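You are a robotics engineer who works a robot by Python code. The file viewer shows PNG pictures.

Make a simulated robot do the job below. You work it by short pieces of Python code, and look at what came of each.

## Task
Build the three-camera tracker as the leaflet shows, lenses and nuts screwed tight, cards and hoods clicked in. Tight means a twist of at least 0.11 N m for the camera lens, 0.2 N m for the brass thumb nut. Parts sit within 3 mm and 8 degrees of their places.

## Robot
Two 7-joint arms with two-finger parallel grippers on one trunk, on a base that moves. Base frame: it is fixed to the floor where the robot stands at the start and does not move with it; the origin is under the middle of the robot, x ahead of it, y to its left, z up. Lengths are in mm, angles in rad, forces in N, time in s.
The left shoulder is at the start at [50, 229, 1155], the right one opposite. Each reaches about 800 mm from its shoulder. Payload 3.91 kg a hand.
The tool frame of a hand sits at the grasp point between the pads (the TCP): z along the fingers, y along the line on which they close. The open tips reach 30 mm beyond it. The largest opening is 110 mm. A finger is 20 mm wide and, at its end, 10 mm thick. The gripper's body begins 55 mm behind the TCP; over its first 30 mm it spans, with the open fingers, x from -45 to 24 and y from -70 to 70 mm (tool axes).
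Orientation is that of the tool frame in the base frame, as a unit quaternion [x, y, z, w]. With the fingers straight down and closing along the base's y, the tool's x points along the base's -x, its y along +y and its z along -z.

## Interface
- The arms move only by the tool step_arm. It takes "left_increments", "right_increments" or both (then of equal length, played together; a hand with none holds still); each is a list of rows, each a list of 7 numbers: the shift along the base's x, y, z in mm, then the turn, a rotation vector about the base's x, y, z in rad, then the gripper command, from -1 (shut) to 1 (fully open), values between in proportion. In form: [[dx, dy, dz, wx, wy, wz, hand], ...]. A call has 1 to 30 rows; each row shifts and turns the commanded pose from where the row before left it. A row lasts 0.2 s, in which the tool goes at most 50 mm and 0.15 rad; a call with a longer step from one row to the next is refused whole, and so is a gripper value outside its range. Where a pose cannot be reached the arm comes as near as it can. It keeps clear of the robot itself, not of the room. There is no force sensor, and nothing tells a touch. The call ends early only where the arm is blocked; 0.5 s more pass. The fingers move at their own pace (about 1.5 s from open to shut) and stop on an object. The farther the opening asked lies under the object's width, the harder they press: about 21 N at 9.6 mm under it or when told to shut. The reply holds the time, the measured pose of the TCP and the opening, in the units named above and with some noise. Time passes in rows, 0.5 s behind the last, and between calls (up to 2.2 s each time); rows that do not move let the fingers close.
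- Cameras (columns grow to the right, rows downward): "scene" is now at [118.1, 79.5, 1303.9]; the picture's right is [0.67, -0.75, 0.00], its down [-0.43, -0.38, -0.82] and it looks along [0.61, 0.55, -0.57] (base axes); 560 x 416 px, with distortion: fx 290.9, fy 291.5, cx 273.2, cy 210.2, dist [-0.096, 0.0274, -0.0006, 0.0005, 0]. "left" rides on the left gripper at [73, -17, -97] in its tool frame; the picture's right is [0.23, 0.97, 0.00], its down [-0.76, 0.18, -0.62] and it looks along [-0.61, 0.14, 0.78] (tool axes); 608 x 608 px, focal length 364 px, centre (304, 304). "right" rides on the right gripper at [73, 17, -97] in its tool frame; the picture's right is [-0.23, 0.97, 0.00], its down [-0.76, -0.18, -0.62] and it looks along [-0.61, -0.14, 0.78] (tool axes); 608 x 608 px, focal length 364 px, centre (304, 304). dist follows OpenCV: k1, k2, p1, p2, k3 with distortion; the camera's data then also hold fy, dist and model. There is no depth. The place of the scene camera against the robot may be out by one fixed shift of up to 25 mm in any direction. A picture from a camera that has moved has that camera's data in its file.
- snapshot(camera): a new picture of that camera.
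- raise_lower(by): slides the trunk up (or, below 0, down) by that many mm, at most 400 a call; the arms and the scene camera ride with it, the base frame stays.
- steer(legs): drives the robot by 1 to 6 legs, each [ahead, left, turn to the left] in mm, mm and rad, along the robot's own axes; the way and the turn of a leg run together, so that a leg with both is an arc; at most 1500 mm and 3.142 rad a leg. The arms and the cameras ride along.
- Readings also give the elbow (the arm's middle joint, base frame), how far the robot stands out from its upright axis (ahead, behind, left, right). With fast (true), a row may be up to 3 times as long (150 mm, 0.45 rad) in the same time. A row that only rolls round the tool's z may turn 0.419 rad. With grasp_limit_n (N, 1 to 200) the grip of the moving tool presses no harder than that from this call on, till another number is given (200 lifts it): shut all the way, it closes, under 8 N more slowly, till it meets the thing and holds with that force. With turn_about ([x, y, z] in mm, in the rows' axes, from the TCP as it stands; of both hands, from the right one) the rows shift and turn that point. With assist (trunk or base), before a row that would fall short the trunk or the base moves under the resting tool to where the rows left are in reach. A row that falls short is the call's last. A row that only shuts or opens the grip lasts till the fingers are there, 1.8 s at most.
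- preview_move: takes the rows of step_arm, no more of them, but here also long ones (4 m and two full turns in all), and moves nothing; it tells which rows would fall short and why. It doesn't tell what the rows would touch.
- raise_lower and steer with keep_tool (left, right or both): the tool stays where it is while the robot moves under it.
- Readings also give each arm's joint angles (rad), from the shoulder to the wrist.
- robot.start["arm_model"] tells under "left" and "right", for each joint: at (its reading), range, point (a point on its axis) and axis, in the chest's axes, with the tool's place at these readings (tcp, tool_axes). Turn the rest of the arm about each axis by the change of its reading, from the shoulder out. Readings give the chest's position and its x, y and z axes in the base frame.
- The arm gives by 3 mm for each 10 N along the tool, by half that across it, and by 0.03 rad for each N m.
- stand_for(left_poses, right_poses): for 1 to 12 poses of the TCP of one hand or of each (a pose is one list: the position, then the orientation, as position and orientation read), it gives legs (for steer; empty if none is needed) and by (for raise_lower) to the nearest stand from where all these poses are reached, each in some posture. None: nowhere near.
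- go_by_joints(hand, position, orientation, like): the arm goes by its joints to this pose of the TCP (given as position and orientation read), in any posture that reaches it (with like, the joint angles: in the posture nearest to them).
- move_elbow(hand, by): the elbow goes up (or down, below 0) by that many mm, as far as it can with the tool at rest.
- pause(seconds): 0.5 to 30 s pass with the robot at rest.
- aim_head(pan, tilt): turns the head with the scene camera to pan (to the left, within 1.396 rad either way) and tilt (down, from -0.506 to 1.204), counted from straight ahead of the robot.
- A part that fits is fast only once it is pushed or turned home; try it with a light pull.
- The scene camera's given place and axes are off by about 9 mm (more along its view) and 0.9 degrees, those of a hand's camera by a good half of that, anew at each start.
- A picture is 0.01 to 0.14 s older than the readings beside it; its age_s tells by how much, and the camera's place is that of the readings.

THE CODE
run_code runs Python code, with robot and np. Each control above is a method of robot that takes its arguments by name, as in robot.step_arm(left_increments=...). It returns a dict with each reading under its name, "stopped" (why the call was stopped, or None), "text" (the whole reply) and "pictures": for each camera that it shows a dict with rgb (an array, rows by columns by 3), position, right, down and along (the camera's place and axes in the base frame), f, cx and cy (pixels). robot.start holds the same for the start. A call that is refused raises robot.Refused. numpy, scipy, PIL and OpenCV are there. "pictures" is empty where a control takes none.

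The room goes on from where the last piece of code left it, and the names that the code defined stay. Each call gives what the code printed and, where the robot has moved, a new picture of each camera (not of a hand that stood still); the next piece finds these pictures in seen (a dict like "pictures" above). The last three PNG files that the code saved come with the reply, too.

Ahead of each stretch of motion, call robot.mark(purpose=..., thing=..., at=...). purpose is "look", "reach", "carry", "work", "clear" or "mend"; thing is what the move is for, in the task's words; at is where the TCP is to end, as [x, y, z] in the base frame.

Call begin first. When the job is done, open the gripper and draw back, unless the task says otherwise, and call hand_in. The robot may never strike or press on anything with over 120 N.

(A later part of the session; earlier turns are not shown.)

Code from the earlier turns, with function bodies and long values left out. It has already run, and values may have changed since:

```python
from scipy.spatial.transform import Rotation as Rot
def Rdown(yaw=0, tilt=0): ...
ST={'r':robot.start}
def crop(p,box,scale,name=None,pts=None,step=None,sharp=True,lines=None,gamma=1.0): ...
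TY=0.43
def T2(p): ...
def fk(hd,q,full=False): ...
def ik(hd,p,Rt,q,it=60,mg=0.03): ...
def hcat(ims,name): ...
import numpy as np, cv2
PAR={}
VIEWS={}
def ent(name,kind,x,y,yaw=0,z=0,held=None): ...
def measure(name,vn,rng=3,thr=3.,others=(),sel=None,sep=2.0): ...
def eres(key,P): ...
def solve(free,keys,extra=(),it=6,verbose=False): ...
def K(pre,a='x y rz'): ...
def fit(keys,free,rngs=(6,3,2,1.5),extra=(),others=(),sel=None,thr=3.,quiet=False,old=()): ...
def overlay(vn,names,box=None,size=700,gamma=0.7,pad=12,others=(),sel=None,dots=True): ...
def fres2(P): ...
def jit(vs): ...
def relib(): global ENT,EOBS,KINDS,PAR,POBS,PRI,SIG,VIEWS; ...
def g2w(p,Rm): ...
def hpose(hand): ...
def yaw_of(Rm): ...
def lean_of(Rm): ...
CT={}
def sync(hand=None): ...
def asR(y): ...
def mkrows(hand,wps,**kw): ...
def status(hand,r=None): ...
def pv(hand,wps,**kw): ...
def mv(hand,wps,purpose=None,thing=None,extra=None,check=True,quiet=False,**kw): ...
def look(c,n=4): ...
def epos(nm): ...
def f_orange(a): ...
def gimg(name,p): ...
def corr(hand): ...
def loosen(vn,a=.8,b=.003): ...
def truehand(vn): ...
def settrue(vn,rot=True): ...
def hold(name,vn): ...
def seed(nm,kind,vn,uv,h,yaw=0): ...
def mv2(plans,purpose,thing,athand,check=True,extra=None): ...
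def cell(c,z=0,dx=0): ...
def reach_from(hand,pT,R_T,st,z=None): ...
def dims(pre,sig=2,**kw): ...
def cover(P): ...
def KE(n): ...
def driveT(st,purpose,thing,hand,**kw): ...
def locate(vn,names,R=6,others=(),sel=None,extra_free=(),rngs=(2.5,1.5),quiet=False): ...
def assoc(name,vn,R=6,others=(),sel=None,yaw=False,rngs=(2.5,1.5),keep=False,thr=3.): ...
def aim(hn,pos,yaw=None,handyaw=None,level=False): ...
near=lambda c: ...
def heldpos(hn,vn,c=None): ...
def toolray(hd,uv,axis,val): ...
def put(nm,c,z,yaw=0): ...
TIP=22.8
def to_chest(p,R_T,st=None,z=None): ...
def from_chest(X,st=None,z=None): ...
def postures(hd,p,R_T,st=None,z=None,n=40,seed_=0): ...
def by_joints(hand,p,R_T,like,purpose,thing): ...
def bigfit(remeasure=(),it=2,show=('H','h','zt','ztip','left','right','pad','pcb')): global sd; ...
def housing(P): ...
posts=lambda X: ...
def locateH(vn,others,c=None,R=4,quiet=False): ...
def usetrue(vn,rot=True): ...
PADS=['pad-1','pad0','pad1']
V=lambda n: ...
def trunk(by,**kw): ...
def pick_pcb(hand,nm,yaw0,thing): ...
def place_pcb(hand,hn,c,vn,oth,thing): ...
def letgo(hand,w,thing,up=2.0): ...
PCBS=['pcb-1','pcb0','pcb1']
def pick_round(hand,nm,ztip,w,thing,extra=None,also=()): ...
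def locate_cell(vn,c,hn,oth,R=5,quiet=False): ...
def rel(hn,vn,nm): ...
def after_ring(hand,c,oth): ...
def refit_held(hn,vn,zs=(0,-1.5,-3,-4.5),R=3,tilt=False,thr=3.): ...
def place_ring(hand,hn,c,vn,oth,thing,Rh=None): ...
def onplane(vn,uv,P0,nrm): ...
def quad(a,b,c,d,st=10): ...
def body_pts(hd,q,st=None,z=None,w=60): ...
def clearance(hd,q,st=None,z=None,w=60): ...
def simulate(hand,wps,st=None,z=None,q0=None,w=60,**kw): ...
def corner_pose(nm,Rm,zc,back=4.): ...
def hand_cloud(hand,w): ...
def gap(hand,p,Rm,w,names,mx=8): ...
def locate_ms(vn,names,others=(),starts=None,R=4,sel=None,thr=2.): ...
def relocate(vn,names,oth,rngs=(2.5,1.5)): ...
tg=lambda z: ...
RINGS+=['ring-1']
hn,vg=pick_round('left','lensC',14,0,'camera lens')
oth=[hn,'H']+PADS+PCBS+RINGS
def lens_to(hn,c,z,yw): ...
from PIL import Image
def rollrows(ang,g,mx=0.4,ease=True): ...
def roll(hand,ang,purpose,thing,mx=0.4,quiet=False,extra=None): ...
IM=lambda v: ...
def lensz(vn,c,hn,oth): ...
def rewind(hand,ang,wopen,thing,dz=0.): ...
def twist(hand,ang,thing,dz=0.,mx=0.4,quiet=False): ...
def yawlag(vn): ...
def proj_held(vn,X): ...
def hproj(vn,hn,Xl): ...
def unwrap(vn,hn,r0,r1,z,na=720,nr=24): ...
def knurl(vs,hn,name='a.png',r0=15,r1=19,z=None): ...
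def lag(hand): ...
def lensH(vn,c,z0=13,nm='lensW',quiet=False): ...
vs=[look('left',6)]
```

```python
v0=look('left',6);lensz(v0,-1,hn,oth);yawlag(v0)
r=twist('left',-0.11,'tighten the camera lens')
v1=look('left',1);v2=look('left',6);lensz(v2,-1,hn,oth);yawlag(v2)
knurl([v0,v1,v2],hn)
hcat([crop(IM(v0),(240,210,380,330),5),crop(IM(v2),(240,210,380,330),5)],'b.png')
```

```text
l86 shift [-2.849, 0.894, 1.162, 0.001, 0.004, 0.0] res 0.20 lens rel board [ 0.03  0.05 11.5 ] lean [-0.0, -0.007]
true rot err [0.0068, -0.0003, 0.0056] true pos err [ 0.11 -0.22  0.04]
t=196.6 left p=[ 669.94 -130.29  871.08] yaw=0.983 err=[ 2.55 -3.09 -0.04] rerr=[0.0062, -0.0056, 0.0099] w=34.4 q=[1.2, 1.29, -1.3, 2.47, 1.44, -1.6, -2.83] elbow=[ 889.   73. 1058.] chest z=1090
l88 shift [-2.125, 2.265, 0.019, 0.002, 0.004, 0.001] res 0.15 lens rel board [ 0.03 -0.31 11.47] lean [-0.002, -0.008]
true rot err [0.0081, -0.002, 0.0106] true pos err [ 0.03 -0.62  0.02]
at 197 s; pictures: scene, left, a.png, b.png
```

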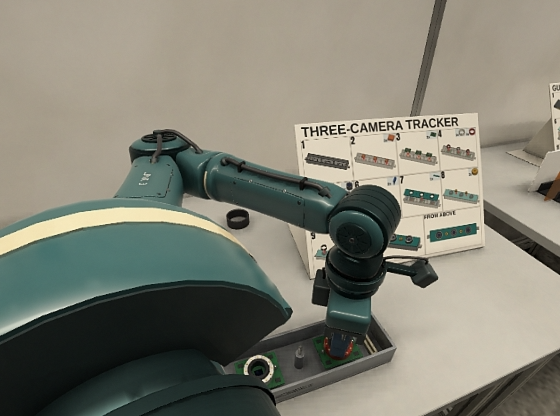

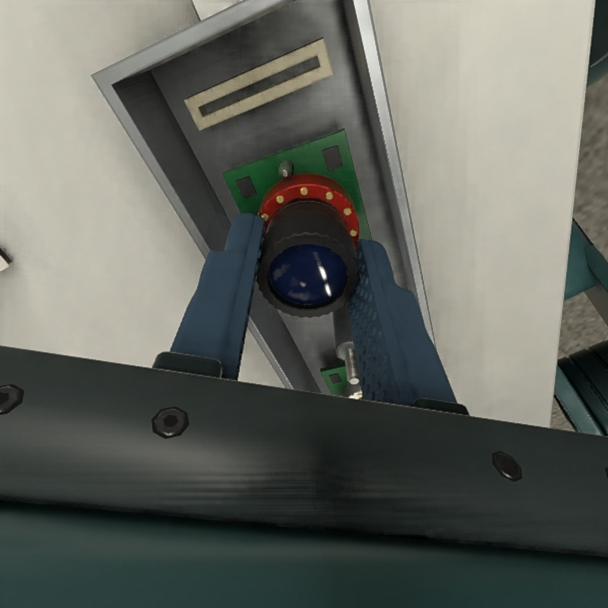

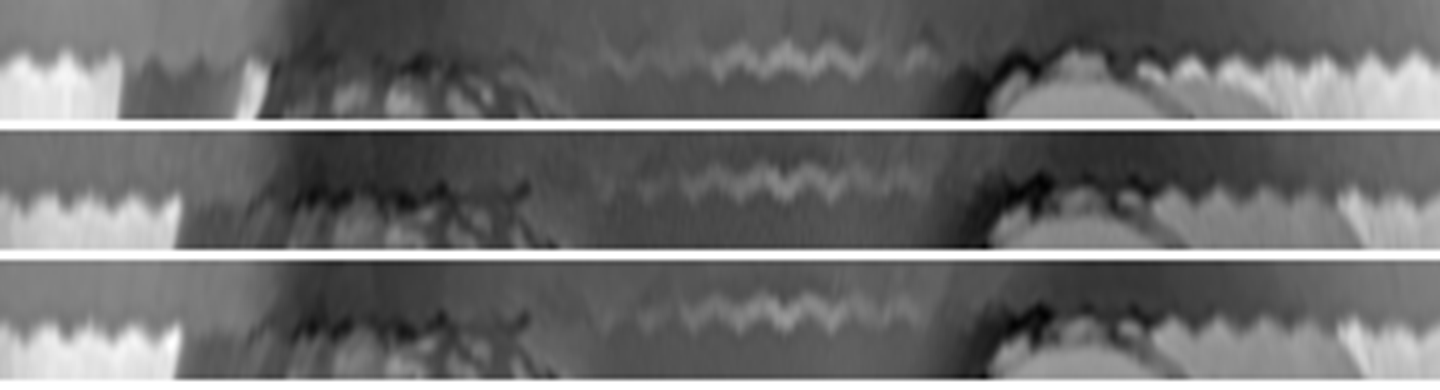

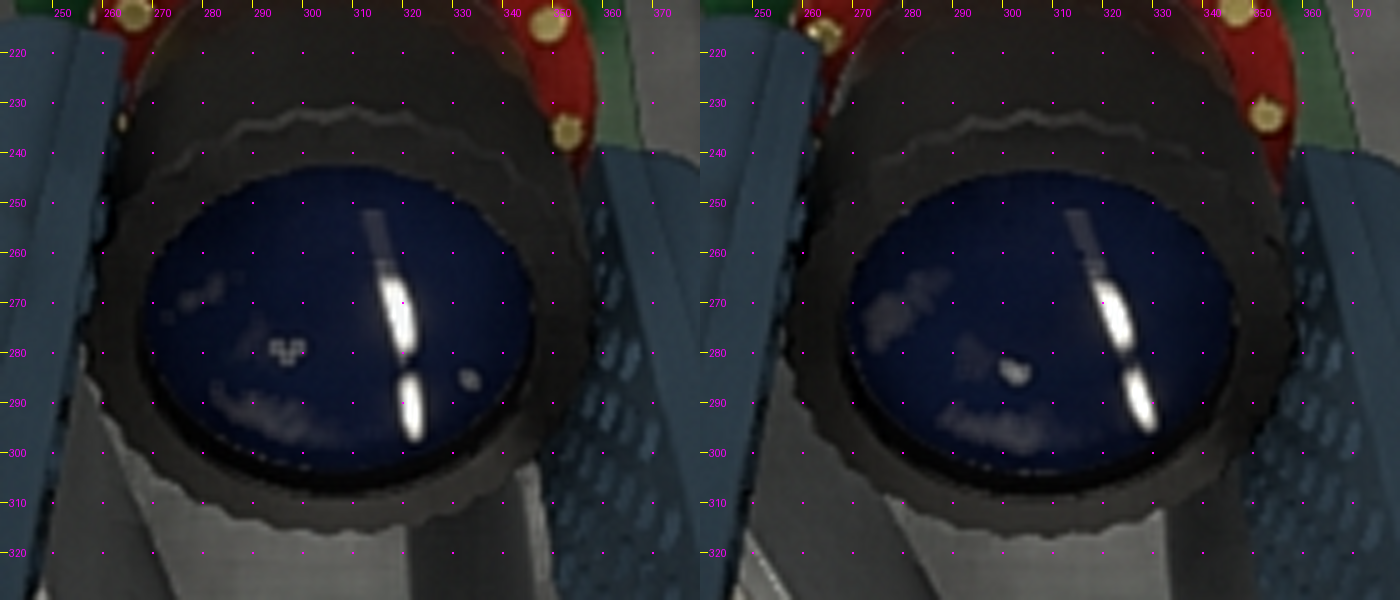

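```python
q=cell(-1,17.);ent('lensC','lens',q[0],q[1],0,17+11.2)
print(ST['r']['text'])
print(robot.start['arm_model']['left'])
```

```text
clock: 196.6
left_position: [659.6, 163.3, 869.2]
left_orientation: [-0.649, 0.761, 0.001, 0.003]
left_gripper_width: 34.4
left_joint angles: [1.199, 1.292, -1.299, 2.471, 1.442, -1.602, -2.826]
left_elbow: [777.6, 436.8, 1057.9]
right_position: [263.0, -155.9, 926.0]
right_orientation: [0.029, 1.0, 0.003, 0.0]
right_gripper_width: 46.0
right_joint angles: [2.241, 1.269, -2.164, 2.494, 1.733, -1.454, 0.339]
right_elbow: [-31.5, -220.8, 1151.0]
left joints allow a turn about the tool's z of: [0.175, -5.76]
trunk travel left (down, up): [-307.0, 196.0]
robot x, y, heading: [278.3, 218.0, -0.875]
stands out: [373.0, 295.0, 582.0, 584.0]
chest position: [280.7, 220.5, 1089.5]
chest axes: [[0.639, -0.7692, 0.0], [0.7692, 0.639, 0.0], [0.0, 0.0, 1.0]]
head pan, tilt: [1.002, 0.602]
{'at': [-0.17925, 1.89874, 0.39811, 2.06944, 1.95233, -1.59174, 0.5983], 'range': [[-1.15192, 2.96706], [-0.40143, 2.56563], [-2.56563, 2.56563], [0.03491, 2.51327], [-2.86234, 2.86234], [-2.00713, 2.00713], [-3.00197, 3.00197]], 'point': [[50.0, 164.6, 0.0], [50.0, 229.0, 0.0], [55.3, 317.0, 29.5], [87.3, 520.0, 102.2], [176.9, 481.4, 111.7], [345.5, 366.7, 116.0], [345.6, 366.7, 61.0]], 'axis': [[0.0, -1.0, 0.0], [0.984, 0.0, -0.1783], [-0.0574, -0.9467, -0.317], [0.2258, 0.297, -0.9278], [-0.8266, 0.5624, -0.0211], [-0.5625, -0.8268, -0.0002], [-0.0003, -0.0001, 1.0]], 'slides': [False, False, False, False, False, False, False], 'tcp': [345.6, 366.7, -74.0], 'tool_axes': [[-1.0, -0.0008, -0.0003], [-0.0008, 1.0, 0.0001], [0.0003, 0.0001, -1.0]]}
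at 197 s; pictures: none, as the robot has not moved
```

```python
sv=[k for k in VIEWS if VIEWS[k]['cam']=='scene'];print(sv)
ims=[robot.start['pictures']['scene']['rgb']]+[IM(k) for k in sv]
ims=[np.clip(np.asarray(i,float),0,255).astype(np.uint8) for i in ims][:6]
while len(ims)%2: ims.append(np.zeros_like(ims[0]))
Image.fromarray(np.vstack([np.hstack(ims[i:i+2]) for i in range(0,len(ims),2)])).save('a.png')
print([k for k in VIEWS if VIEWS[k]['cam']=='right'])
print({k:round(PAR[k],4) for k in PAR if k.startswith(('left','right','cl','cr','L','R','m'))})
```

```text
['S1', 'S3', 'S4', 's6', 's31', 's69']
['R0', 'R3', 'R4', 'r1', 'r2', 'r3', 'r4', 'r7', 'r8', 'r9', 'r10', 'r11', 'r12', 'r13', 'r16', 'r26', 'r27', 'r28', 'r29', 'r30', 'r33']
{'left.x': np.float64(-1.5323), 'left.y': np.float64(5.6207), 'left.z': np.float64(1.4012), 'left.rx': np.float64(0.0007), 'left.ry': np.float64(0.0015), 'left.rz': np.float64(-0.0022), 'right.x': np.float64(0.4387), 'right.y': np.float64(-2.4446), 'right.z': np.float64(5.1015), 'right.rx': np.float64(0.0067), 'right.ry': np.float64(-0.0001), 'right.rz': np.float64(-0.0078), 'L0.x': np.float64(-0.2952), 'L0.y': np.float64(-0.9607), 'L0.z': np.float64(-0.2182), 'L0.rx': np.float64(0.0016), 'L0.ry': np.float64(-0.0005), 'L0.rz': np.float64(0.0003), 'R0.x': np.float64(-0.5394), 'R0.y': np.float64(0.2392), 'R0.z': np.float64(0.1294), 'R0.rx': np.float64(0.0024), 'R0.ry': np.float64(0.0011), 'R0.rz': np.float64(0.0013), 'R3.x': np.float64(0.101), 'R3.y': np.float64(0.5549), 'R3.z': np.float64(0.0107), 'R3.rx': np.float64(-0.0008), 'R3.ry': np.float64(0.0008), 'R3.rz': np.float64(0.0018), 'L2.x': np.float64(0.2623), 'L2.y': np.float64(-0.1464), 'L2.z': np.float64(0.1897), 'L2.rx': np.float64(0.0021), 'L2.ry': np.float64(-0.0002), 'L2.rz':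 np.float64(0.0008), 'R4.x': np.float64(0.0936), 'R4.y': np.float64(-0.0382), 'R4.z': np.float64(-0.2837), 'R4.rx': np.float64(0.0), 'R4.ry': np.float64(0.0), 'R4.rz': np.float64(-0.0016)}
at 197 s; pictures: a.png
```

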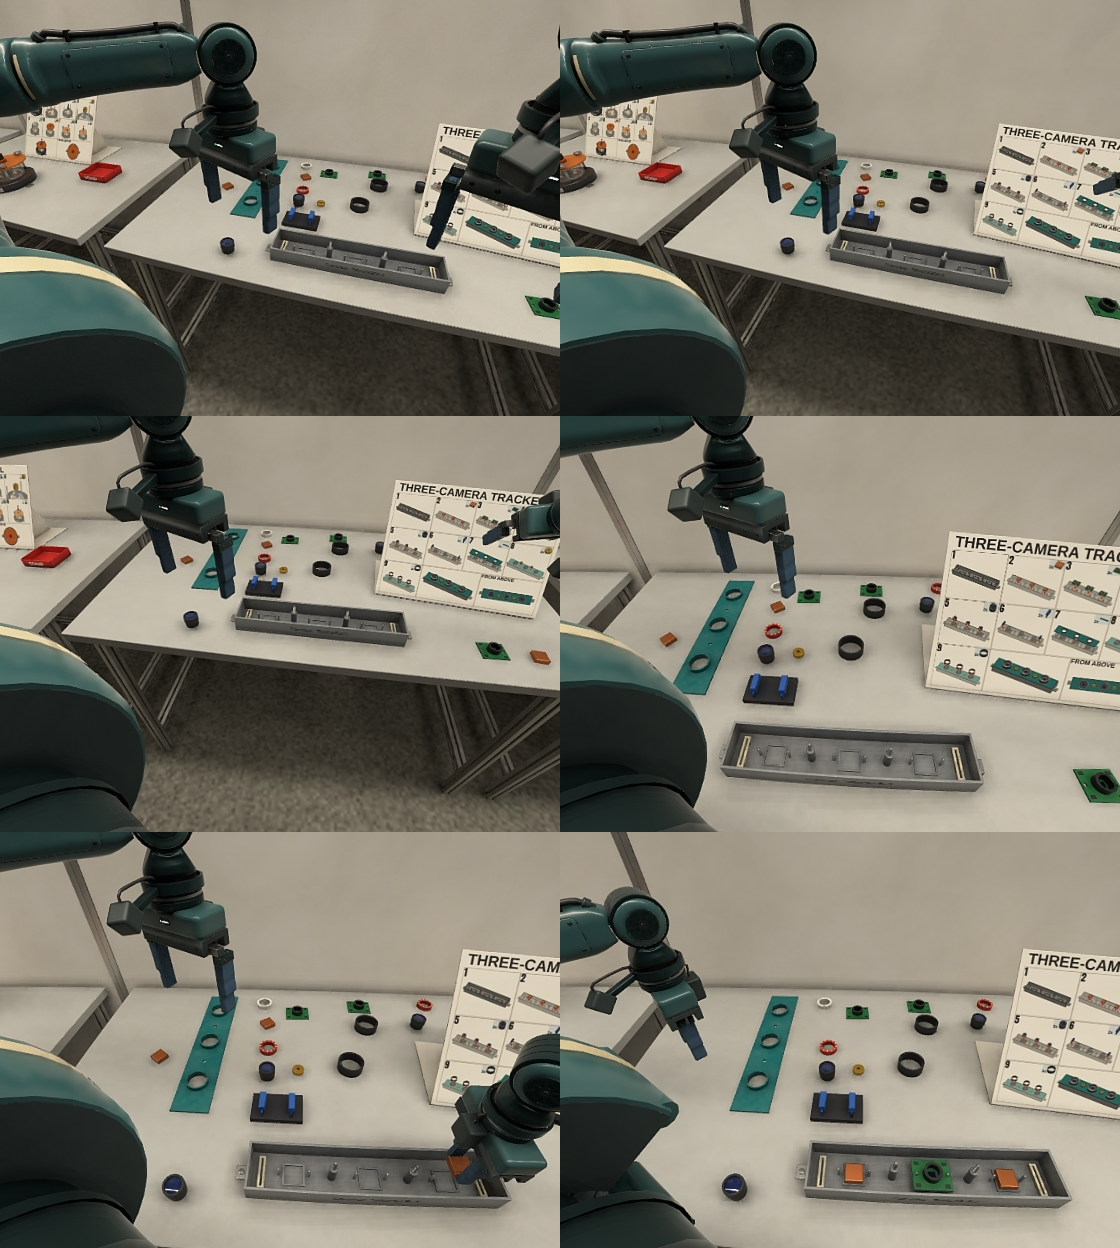

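```python
F=(343,122,0.)
zt=PAR['zt']
tests=[('left','lensA',(628.7,309.4,844),0.5),('left','lensAhi',(628.7,309.4,900),0.5),('left','cell1',(668,122.5,877),1.5),('left','cell0',(668,-2.3,877),1.0),('left','cell0hi',(668,-2.3,930),1.0),('left','lensB',(880.7,183.8,844),0),('left','cardA',(799.7,185.4,850),0),('left','slotL',(668,175.4,860),0),
('left','cover',(981.6,333.7,835),0),('left','coverhi',(981.6,333.7,920),0),('left','nutA',(900.5,116.5,832),0),('left','studL',(668,60,875),1.2),('right','cardB',(799.2,129.3,850),0),('right','cardBhi',(799.2,129.3,920),0),('right','slotR',(668,-180,860),0),('right','studR',(668,-65,875),0)]
for hd,nm,p,yw in tests:
    q0=np.array(ST['r'][hd+'_joint angles']);q0[6]=0
    q,e=ik(hd,*to_chest(p,Rdown(yw),F,1089),q0,it=200)
    print(hd,nm,reach_from(hd,p,yw,F),np.round(q,2),'%.4f'%e,np.round(from_chest(fk(hd,q,True)[2][3],F,1089)),clearance(hd,q,F,1089))
```

```text
left lensA ok [ 1.11  1.   -1.32  2.45  1.3  -1.67  1.9 ] 0.0000 [ 560.  601. 1011.] finger 451 wall 538 low body 88
left lensAhi ok [ 1.27  0.99 -1.24  2.47  1.52 -1.74  1.94] 0.0000 [ 572.  600. 1040.] finger 457 wall 538 low body 144
left cell1 ok [ 1.02  0.24 -1.14  1.98  1.16 -1.98  2.97] 0.0993 [657. 407. 936.] camera 254 wall 482 low upper 68
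left cell0 ok [ 1.24 -0.14 -1.35  1.63  1.25 -1.84  2.68] 0.0000 [682. 289. 994.] finger 174 wall 486 low body 121
left cell0hi ok [ 1.4  -0.15 -1.33  1.62  1.41 -1.85  2.73] 0.0000 [ 693.  287. 1042.] finger 194 wall 475 low upper 174
left lensB ([[0.0, 0.0, -0.262]], 0.0) [ 1.31  0.27 -1.32  1.25  1.27 -1.65  0.94] 0.0001 [ 688.  414. 1015.] body 288 wall 292 low body 88
left cardA ok [ 1.26  0.41 -1.33  1.66  1.3  -1.71  1.2 ] 0.0000 [ 673.  456. 1004.] finger 289 wall 373 low body 94
left slotL ok [ 1.21  0.46 -1.36  2.14  1.32 -1.78  1.62] 0.0000 [663. 470. 992.] finger 318 wall 505 low body 104
left cover ([[150.0, -75.0, 0.0]], 0.0) [ 1.38  0.27 -1.3   0.63  1.29 -1.55  0.34] 0.0000 [ 692.  415. 1037.] body 446 wall 191 low body 79
left coverhi ([[150.0, -75.0, 0.0]], 0.0) [ 1.52  0.29 -1.29  0.67  1.33 -1.69  0.36] 0.0000 [ 696.  421. 1078.] body 445 wall 191 low body 164
left nutA ([[75.0, -75.0, 0.0]], 0.0) [ 1.33  0.01 -1.33  0.93  1.24 -1.61  0.88] 0.0001 [ 695.  336. 1018.] body 221 wall 273 low body 76
left studL ok [ 1.21  0.06 -1.33  1.84  1.27 -1.86  2.9 ] 0.0000 [686. 349. 985.] finger 225 wall 482 low upper 117
right cardB ok [ 1.83  0.12 -2.06  1.51  1.88 -1.15  1.25] 0.0000 [ 695. -127. 1158.] fore 215 wall 374 low body 94
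right cardBhi ok [ 1.97  0.14 -2.03  1.52  2.02 -1.23  1.21] 0.0002 [ 681. -131. 1203.] finger 244 wall 374 low body 164
right slotR ok [ 2.1   1.31 -2.3   2.3   1.52 -1.32  0.94] 0.0000 [ 481. -403. 1125.] finger 140 wall 505 low body 104
right studR ok [ 2.05  0.86 -2.2   2.32  1.63 -1.19  1.35] 0.0000 [ 588. -332. 1177.] finger 159 wall 505 low body 119
at 197 s; pictures: scene
```

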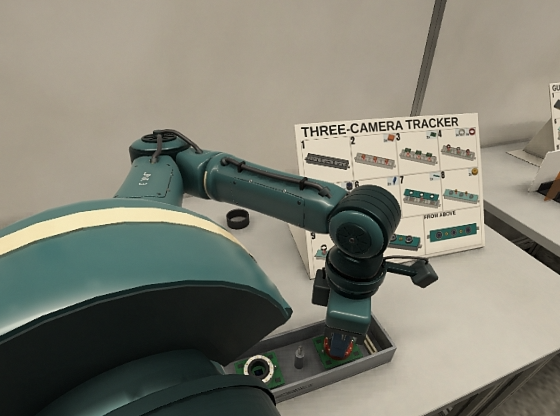

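```python
def cur_stand():
    c=T2(ST['r']['chest position']);A=np.array(ST['r']['chest axes']);return (c[0],c[1],np.arctan2(A[0][1],A[0][0])-TY)
def as_now(p,R_T,st,dz=0):
    c=cur_stand();Q=Rot.from_euler('z',c[2]-st[2]);return Q.apply(np.array(p,float)-[st[0],st[1],0])+[c[0],c[1],-dz],Q*asR(R_T)
def pv_from(hand,wps,st,dz=0,pre=()):
    W=list(pre)+[(*as_now(w[0],w[1],st,dz),None,140) for w in wps]
    return pv(hand,W,w=0.44,ease=False)
p0=CT['left'][0];y0=0.983
pre=[(p0+[0,0,50],Rdown(y0+2.0),None,100)]
for st in (F,(345,122,-0.15),(346,140,-0.25)):
  print(st)
  for nm,p,yw in [('lensB',(880.7,183.8,844),0),('cover',(981.6,333.7,835),0),('coverhi',(981.6,333.7,900),0),('nutA',(900.5,116.5,832),0),('cell0',(668,-2.3,877),0.5),('lensA',(628.7,309.4,844),0.),('lensAhi',(628.7,309.4,900),0.)]:
    print(nm,pv_from('left',[((700,250,925),Rdown(-1.0)),(p,Rdown(yw))],st,pre=pre))
```

```text
(343, 122, 0.0)
lensB True
cover True
coverhi True
nutA True
cell0 True
lensA True
lensAhi True
(345, 122, -0.15)
lensB True
cover True
coverhi True
nutA True
cell0 True
PREVIEW left hand would fall short: row 11 (row 11: joint 4 at its end (1 is at the shoulder); short by 36.0 mm and 0.279 rad; the last pose is in reach with the trunk moved by 100.0 mm; with assist the robot looks for a place from which the rows are in reach)
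lensA False
PREVIEW left hand would fall short: row 11 (row 11: joint 4 at its end (1 is at the shoulder); short by 32.0 mm and 0.332 rad; the last pose is in reach with the trunk moved by -150.0 mm; with assist the robot looks for a place from which the rows are in reach)
lensAhi False
(346, 140, -0.25)
lensB True
cover True
coverhi True
nutA True
cell0 True
PREVIEW left hand would fall short: row 10, 11 (row 10: joint 4 at its end (1 is at the shoulder); short by 27.0 mm and 0.209 rad; the last pose is in reach with the trunk moved by 100.0 mm; with assist the robot looks for a place from which the rows are in reach)
lensA False
PREVIEW left hand would fall short: row 10, 11 (row 10: joint 4 at its end (1 is at the shoulder); short by 21.0 mm and 0.209 rad; the last pose is in reach with the trunk moved by -150.0 mm; with assist the robot looks for a place from which the rows are in reach)
lensAhi False
at 197 s; pictures: scene
```

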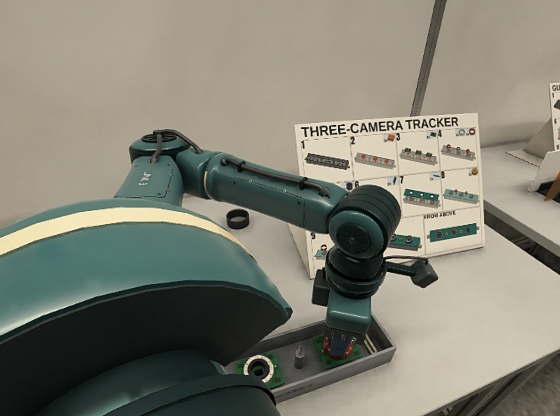

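```python
letgo('left',52,'camera lens',up=0)
vchk=look('left',6)
sync('right')
p0=CT['left'][0];y0=yaw_of(CT['left'][1])
pr,Rr=as_now((593,-268,925),Rdown(0.),F)
print(pr,yaw_of(Rr))
mv2({'left':([(p0+[0,0,22],Rdown(y0+0.5),None,12),(p0+[0,0,52],Rdown(y0+2.3),None,12)],dict(w=0.28)),'right':([(pr,Rr,None,20)],{})},'clear','camera lens','left',extra=dict(fast=True))
vl=look('left',6);locateH(vl,PADS+PCBS+RINGS+['lensC'],None,R=5);lensH(vl,-1,11)
overlay(vl,['lensW','H'],size=1000).save('a.png')
```

```text
[  35.54 -259.45  925.  ] -1.3075945017207344
t=199.6 left p=[ 669.04 -129.13  922.39] yaw=-3.006 err=[ 1.65 -1.92 -0.74] rerr=[-0.0002, -0.0002, 0.0041] w=52.5 q=[1.35, 1.29, -1.22, 2.48, 1.64, -1.7, -0.52] elbow=[ 888.   70. 1069.] chest z=1088
t=199.6 right p=[  34.65 -259.29  926.04] yaw=-1.309 err=[-0.89  0.15  1.04] rerr=[0.0062, 0.0008, -0.0017] w=46.0 q=[2.2, 1.88, -1.97, 2.4, 1.61, -1.84, 0.57] elbow=[-166.  -47. 1039.] chest z=1088
l90 shift [0.37 1.82 0.41] [0.0038, 0.0016, -0.0023] sd [0.32 0.39 0.21] res 0.28
l90 lens bottom above board 11.02 res 0.63 n 123
at 200 s; pictures: scene, right, left, a.png
```

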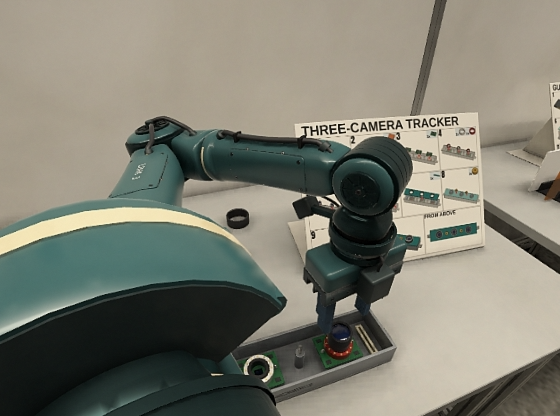

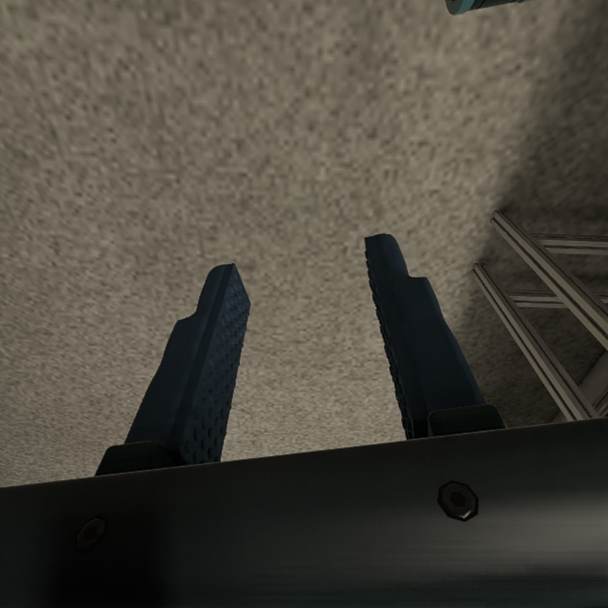

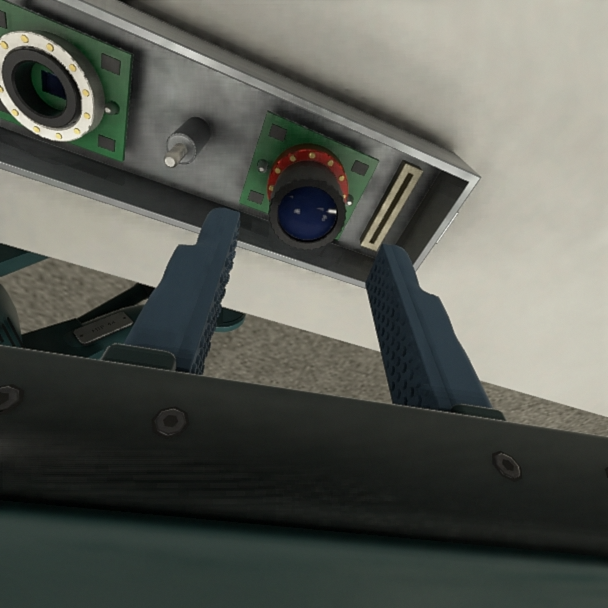

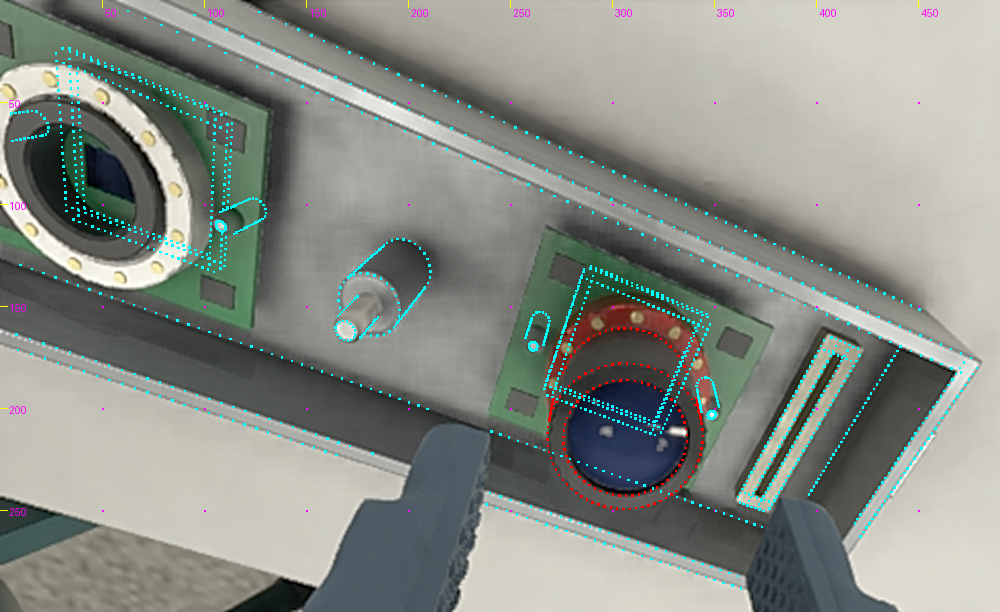

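```python
F=(340,97,0.)
r=driveT(F,'reach','camera lens (near left)','left')
vl=look('left',6)
overlay(vl,['lensA'],box=(0,0,608,608),size=900).save('a.png')
```

```text
leg [-16.96   6.29   1.31] stop None  chest T [ 337.81   97.78 1087.2 ] hrel 0.0007 [266.8, 227.7, 0.431] [-0. -0.  1.]
t=203.2 left p=[622.73 351.16 922.25] yaw=-1.698 err=[-0.49  0.36 -0.88] rerr=[-0.0008, 0.0008, 0.0037] w=52.5 q=[1.35, 1.29, -1.22, 2.48, 1.64, -1.7, -0.52] elbow=[ 491.  621. 1069.] chest z=1087
t=203.2 right p=[ 585.8  -293.26  926.  ] yaw=0.000 err=[-1.16  0.46  1.  ] rerr=[0.0003, 0.0068, -0.0005] w=46.0 q=[2.2, 1.87, -1.97, 2.4, 1.61, -1.84, 0.57] elbow=[ 331. -436. 1037.] chest z=1087
at 203 s; pictures: scene, right, left, a.png
```

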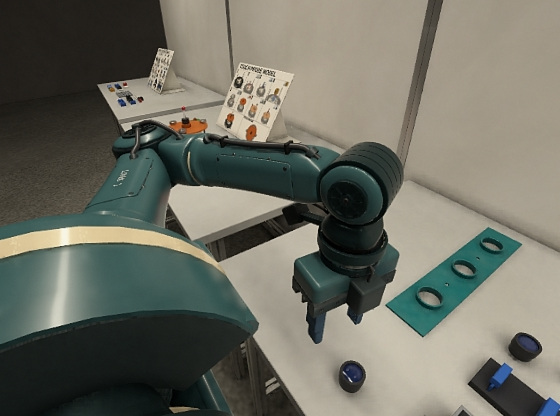

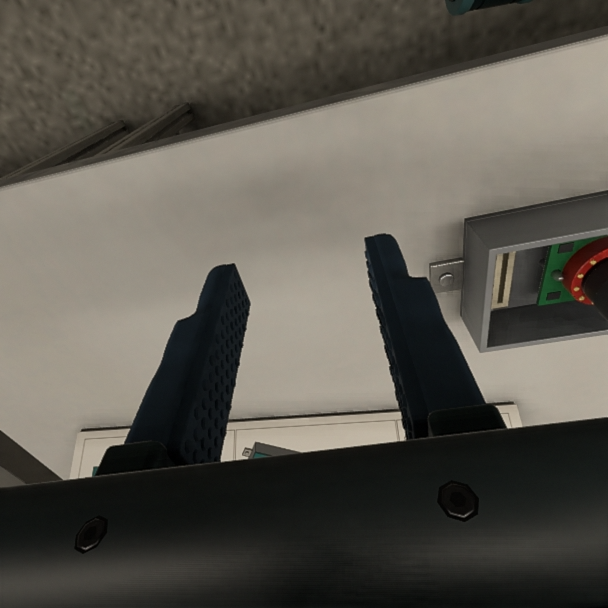

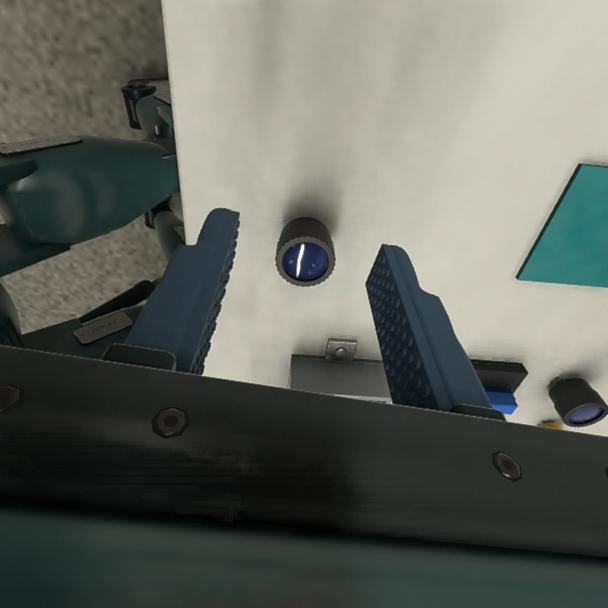

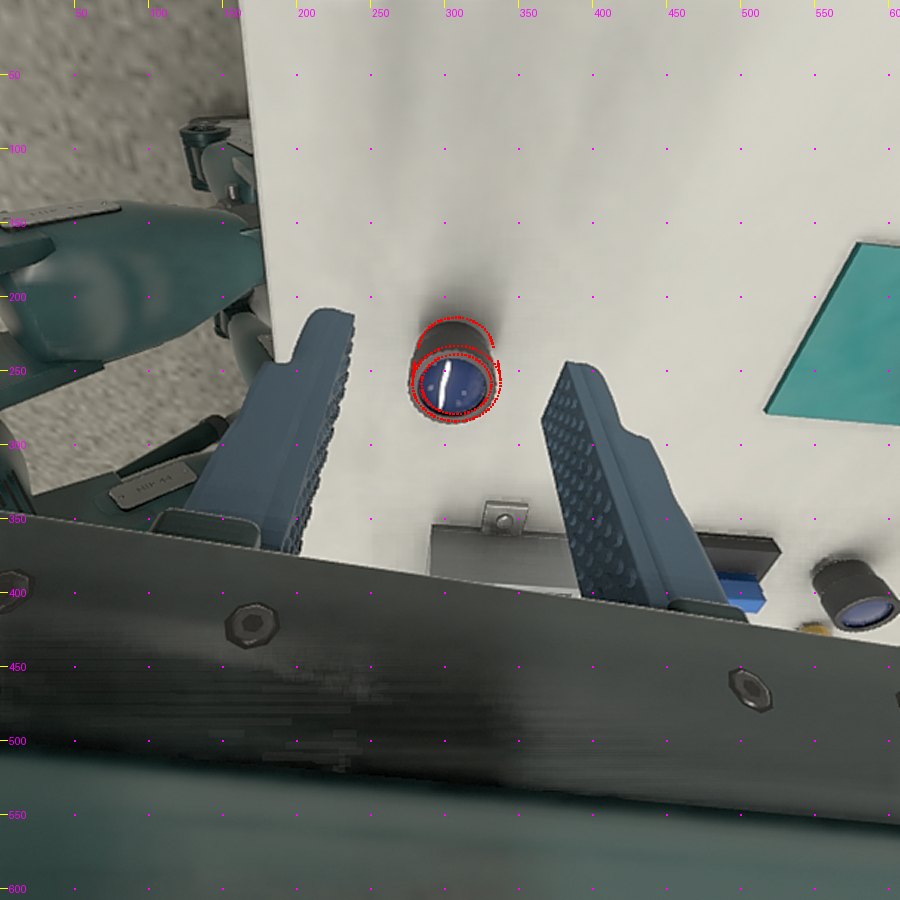

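```python
assoc('lensA',vl,R=5,keep=True);fit([('lensA',vl)],K('lensA','x y'),quiet=True);print(epos('lensA'))
pA=epos('lensA')
mv('left',[((pA[0],pA[1],PAR['zt']+TIP+40),Rdown(-0.2),None,16)],'reach','camera lens (near left)',w=0.28,extra=dict(fast=True))
vl=look('left',6);locate(vl,['lensA'],R=4);usetrue(vl,False);print(CT['left'][0]-epos('lensA'))
overlay(vl,['lensA'],size=700).save('a.png')
```

```text
[627.01 307.66 807.53]
t=205.0 left p=[627.99 308.49 868.65] yaw=-0.195 err=[ 0.98  0.84 -1.67] rerr=[0.0002, -0.0034, 0.0052] w=52.5 q=[1.21, 1.11, -1.32, 2.46, 1.41, -1.65, 1.14] elbow=[ 535.  595. 1039.] chest z=1090
l92 shift [-1.7  -1.15  0.16] [-0.0015, 0.0031, -0.001] sd [0.36 0.37 0.27]

lensA/l92:162,0.28
[-1.03 -0.53 61.07]
at 205 s; pictures: scene, left, a.png
```

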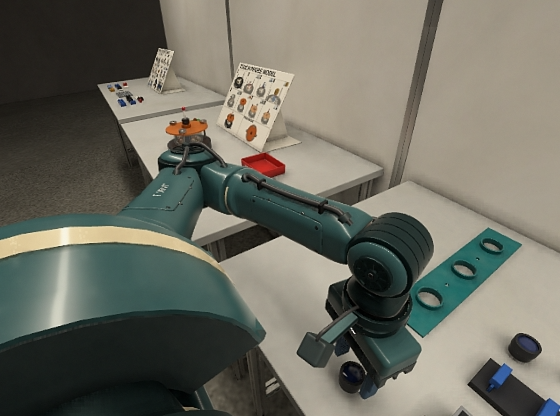

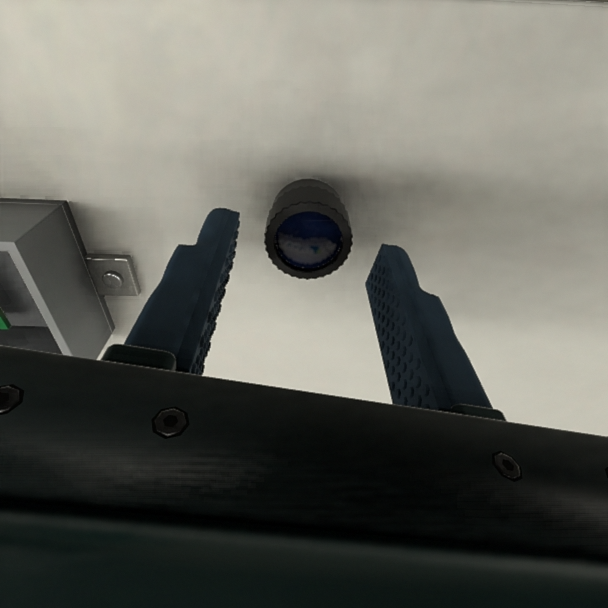

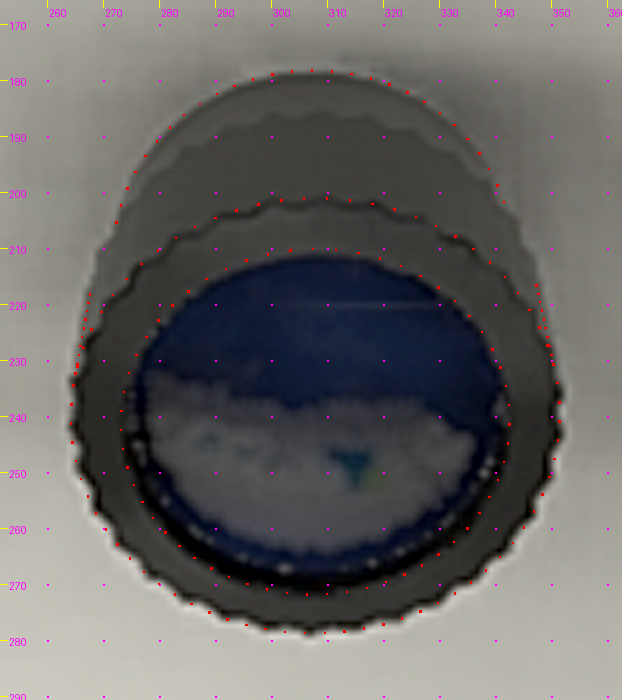

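```python
hn,vg=pick_round('left','lensA',14,0,'camera lens')
oth=[hn,'H']+PADS+PCBS+RINGS+['lensC']
print(ST['r']['left_gripper_width'])
p0=CT['left'][0];YS=1.1
pt,Rt=lens_to(hn,1,14,YS)
mv('left',[(p0+[0,0,5],None,None,4),(p0+[0,-10,58],Rdown(0.1),None,22),(pt+[-5,40,14],Rdown(0.9),None,36),(pt,Rt,None,16)],'carry','camera lens to the left camera mount')
print([l for l in ST['r']['text'].split('\n') if 'allow' in l])
vl=look('left',6);locate_cell(vl,1,hn,oth);rel(hn,vl,'pcb1')
overlay(vl,['H',hn,'pcb1'],size=1000).save('a.png')
```

```text
t=207.2 left p=[627.3  308.12 844.14] yaw=-0.199 err=[ 0.29  0.47 -0.19] rerr=[0.0001, -0.0045, 0.0014] w=34.6 q=[1.16, 1.11, -1.36, 2.45, 1.32, -1.6, 1.12] elbow=[ 533.  596. 1028.] chest z=1090
l93 shift [-1.35 -0.31  1.07] [-0.0007, 0.0004, -0.0002] sd [0.31 0.34 0.25]

lensA/l93:137,0.37
lensAh [0.936, 0.138, -37.658, -0.0, 0.004, 0.199]
34.6
t=210.5 left p=[669.49 123.33 892.27] yaw=1.100 err=[ 1.49  1.47 -0.31] rerr=[0.0013, 0.0011, 0.0002] w=34.6 q=[1.39, 0.37, -1.42, 2.06, 1.47, -1.73, 2.77] elbow=[ 679.  424. 1039.] chest z=1089
["left joints allow a turn about the tool's z of: [5.76, -0.175]"]
l94 shift [ 0.5  -1.96  0.08] [0.0018, -0.0007, -0.0023] sd [0.3  0.19 0.16] res 0.24
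pcb1 at [-0.35 -0.09 17.  ] n 99 res 0.20
lensAh from pcb1 [ 2.36  0.07 30.31] lean [0.0, -0.003]
at 211 s; pictures: scene, left, a.png
```

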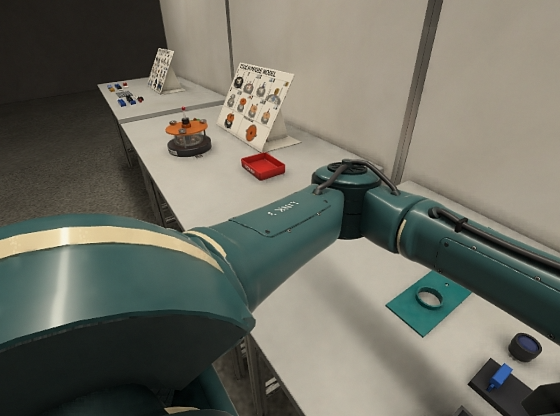

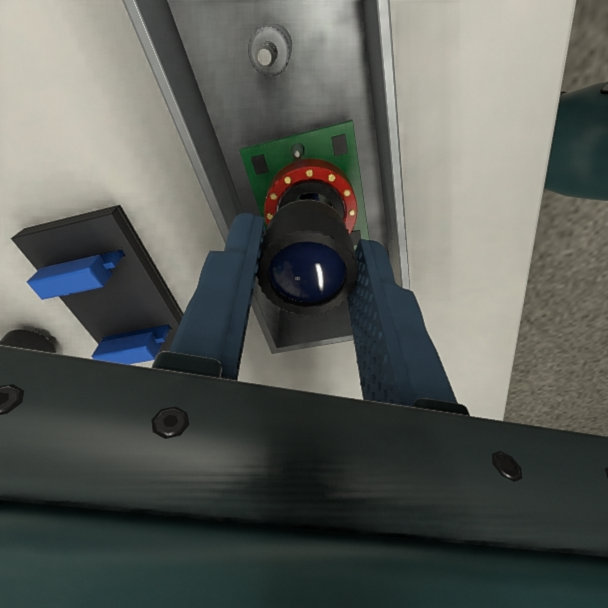

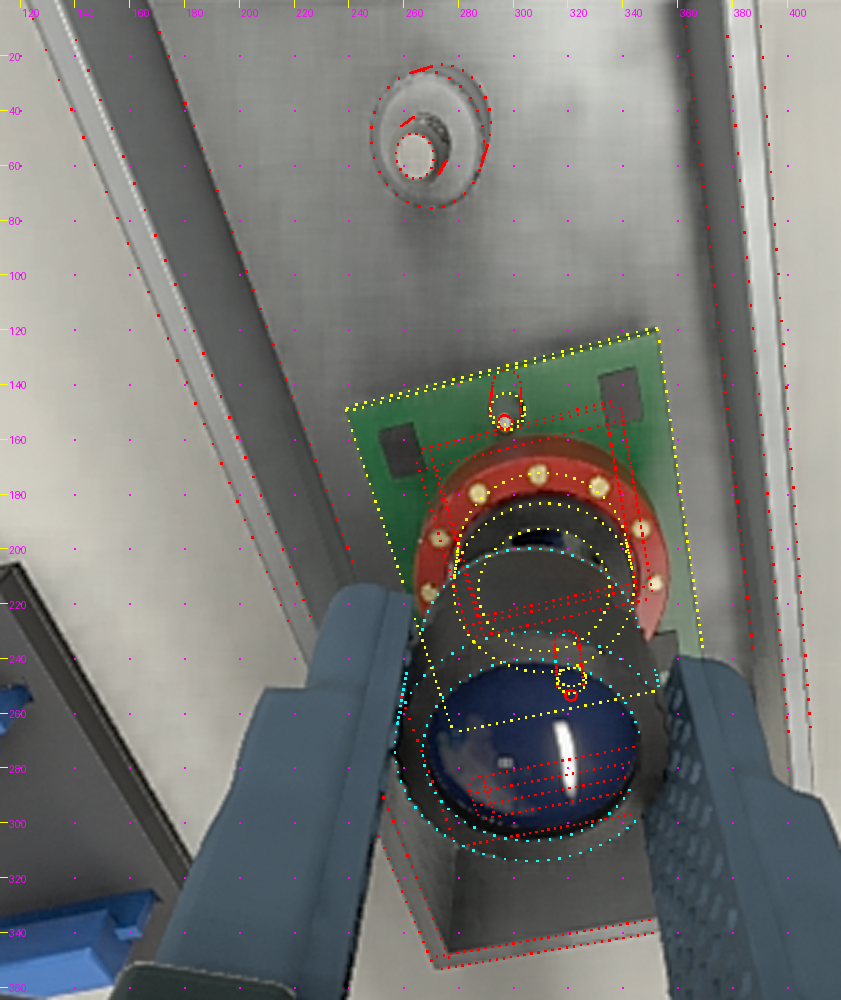

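```python
PAR[hn+'.x'],PAR[hn+'.y'],PAR[hn+'.z']=0.3,0.05,-36.9
usetrue(vl,False);YS=1.17
pt,Rt=lens_to(hn,1,1.8,YS)
mv('left',[(pt,Rt,None,6)],'carry','camera lens to the left camera mount')
print([l for l in ST['r']['text'].split('\n') if 'allow' in l])
vl=look('left',6);locate_cell(vl,1,hn,oth);rel(hn,vl,'pcb1')
hcat([crop(IM('l76'),(220,120,400,330),4),crop(IM(vl),(220,120,400,330),4)],'a.png')
```

```text
t=211.6 left p=[669.27 124.4  881.25] yaw=1.174 err=[1.2  2.23 1.62] rerr=[-0.0027, 0.0043, 0.0044] w=34.6 q=[1.36, 0.38, -1.43, 2.07, 1.43, -1.71, 2.84] elbow=[ 679.  422. 1029.] chest z=1089
["left joints allow a turn about the tool's z of: [5.76, -0.175]"]
l95 shift [-0.61 -1.74 -1.33] [0.0026, 0.0002, -0.0022] sd [0.27 0.16 0.14] res 0.25
pcb1 at [-0.36  0.09 17.  ] n 72 res 0.16
lensAh from pcb1 [ 0.57  0.54 18.67] lean [0.004, 0.0]
at 212 s; pictures: scene, left, a.png
```

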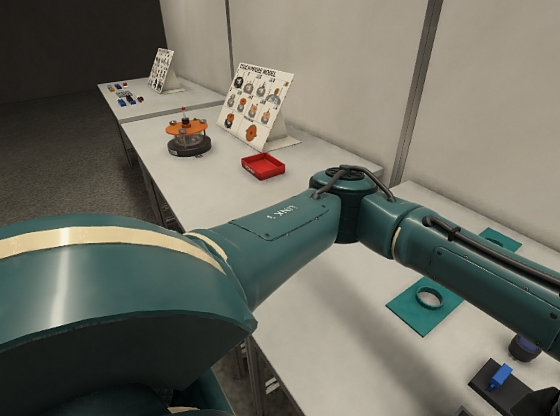

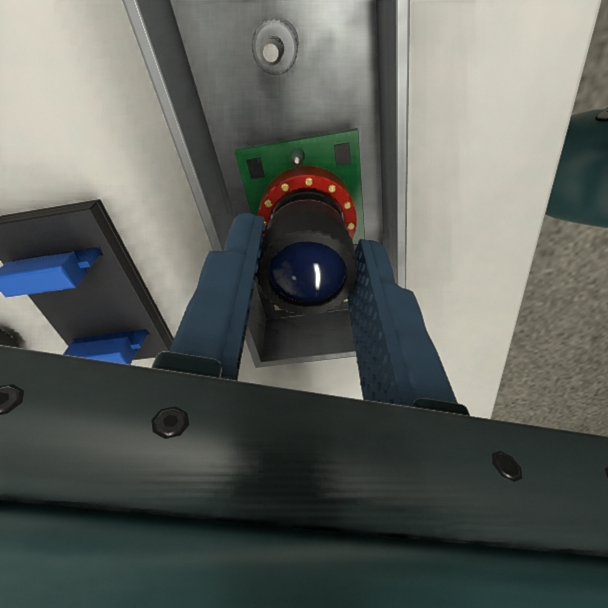

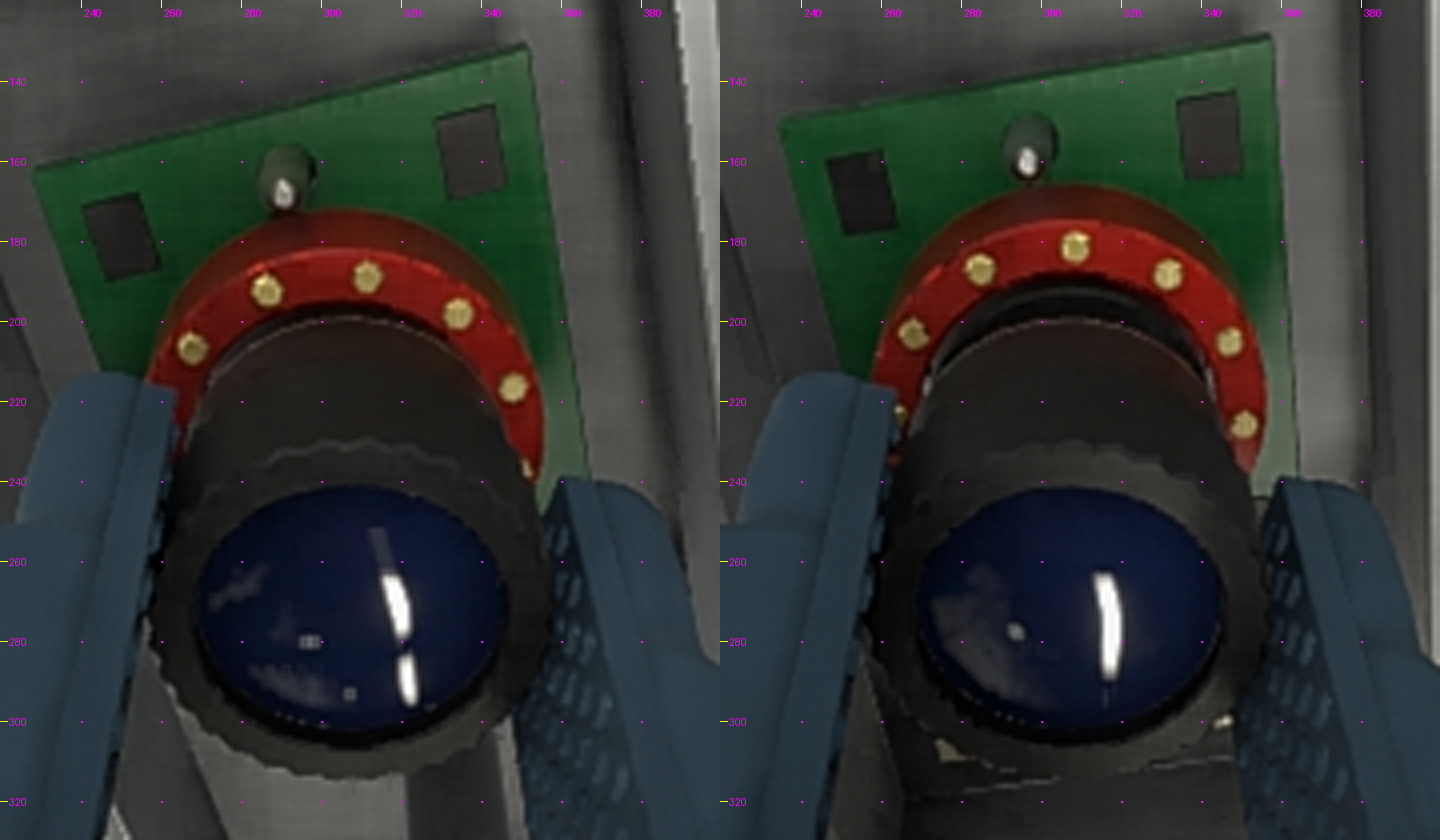

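```python
usetrue(vl,False)
p1,Rt=lens_to(hn,1,1.2,YS);p2,_=lens_to(hn,1,-3.9,YS)
mv('left',[(p1,Rt,None,1.5),(p2,Rt,None,1.5)],'carry','camera lens into the left camera mount',ease=False)
vl=look('left',6);locate_cell(vl,1,hn,oth);rel(hn,vl,'pcb1');yawlag(vl);lensH(vl,1,14)
```

```text
t=212.7 left p=[668.   123.19 875.73] yaw=1.173 err=[-0.07  0.84  1.8 ] rerr=[-0.001, -0.0005, 0.0031] w=34.6 q=[1.36, 0.38, -1.44, 2.07, 1.42, -1.7, 2.84] elbow=[ 675.  422. 1027.] chest z=1089
l96 shift [ 0.28 -1.58  0.26] [0.0016, 0.0013, -0.001] sd [0.25 0.15 0.14] res 0.28
pcb1 at [-0.32  0.   17.  ] n 54 res 0.14
lensAh from pcb1 [ 0.08 -0.48 14.67] lean [0.001, -0.001]
true rot err [0.0006, 0.0008, 0.0021] true pos err [ 0.16 -0.59  2.16]
l96 lens bottom above board 14.41 res 0.55 n 97
at 213 s; pictures: scene, left
```

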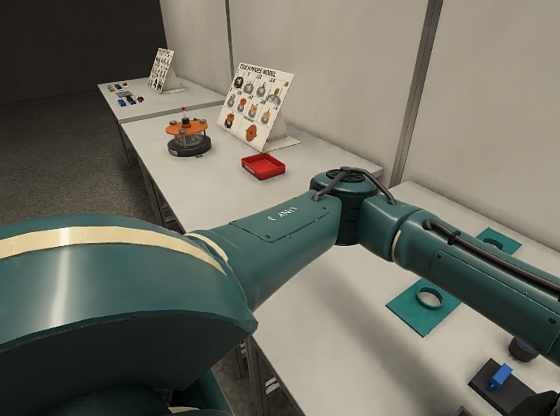

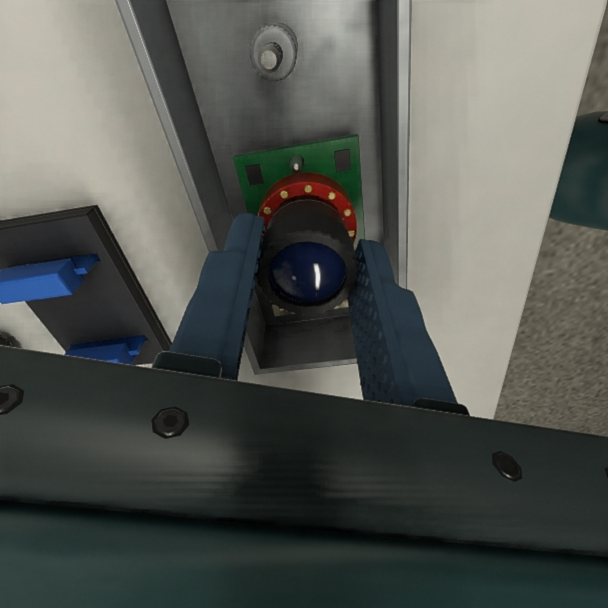

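```python
SK=5.7
twist('left',-SK,'screw in the camera lens')
vl=look('left',6);lensz(vl,1,hn,oth);yawlag(vl);z1=lensH(vl,1,13.5)
overlay(vl,['lensW','H'],box=(200,100,420,340),size=800).save('a.png')
```

```text
t=216.3 left p=[668.38 123.17 874.33] yaw=1.754 err=[0.32 0.82 0.4 ] rerr=[0.001, -0.0014, 0.0004] w=34.6 q=[1.54, 0.38, -1.61, 2.07, 1.52, -1.54, -2.84] elbow=[ 684.  425. 1075.] chest z=1086
l97 shift [0.362, -1.28, 1.125, -0.002, 0.0, -0.0] res 0.21 lens rel board [ 0.13 -0.58 13.93] lean [-0.001, 0.001]
true rot err [-0.0008, -0.0009, 0.0003] true pos err [ 0.64 -0.63  1.43]
l97 lens bottom above board 13.38 res 0.43 n 107
at 216 s; pictures: scene, left, a.png
```

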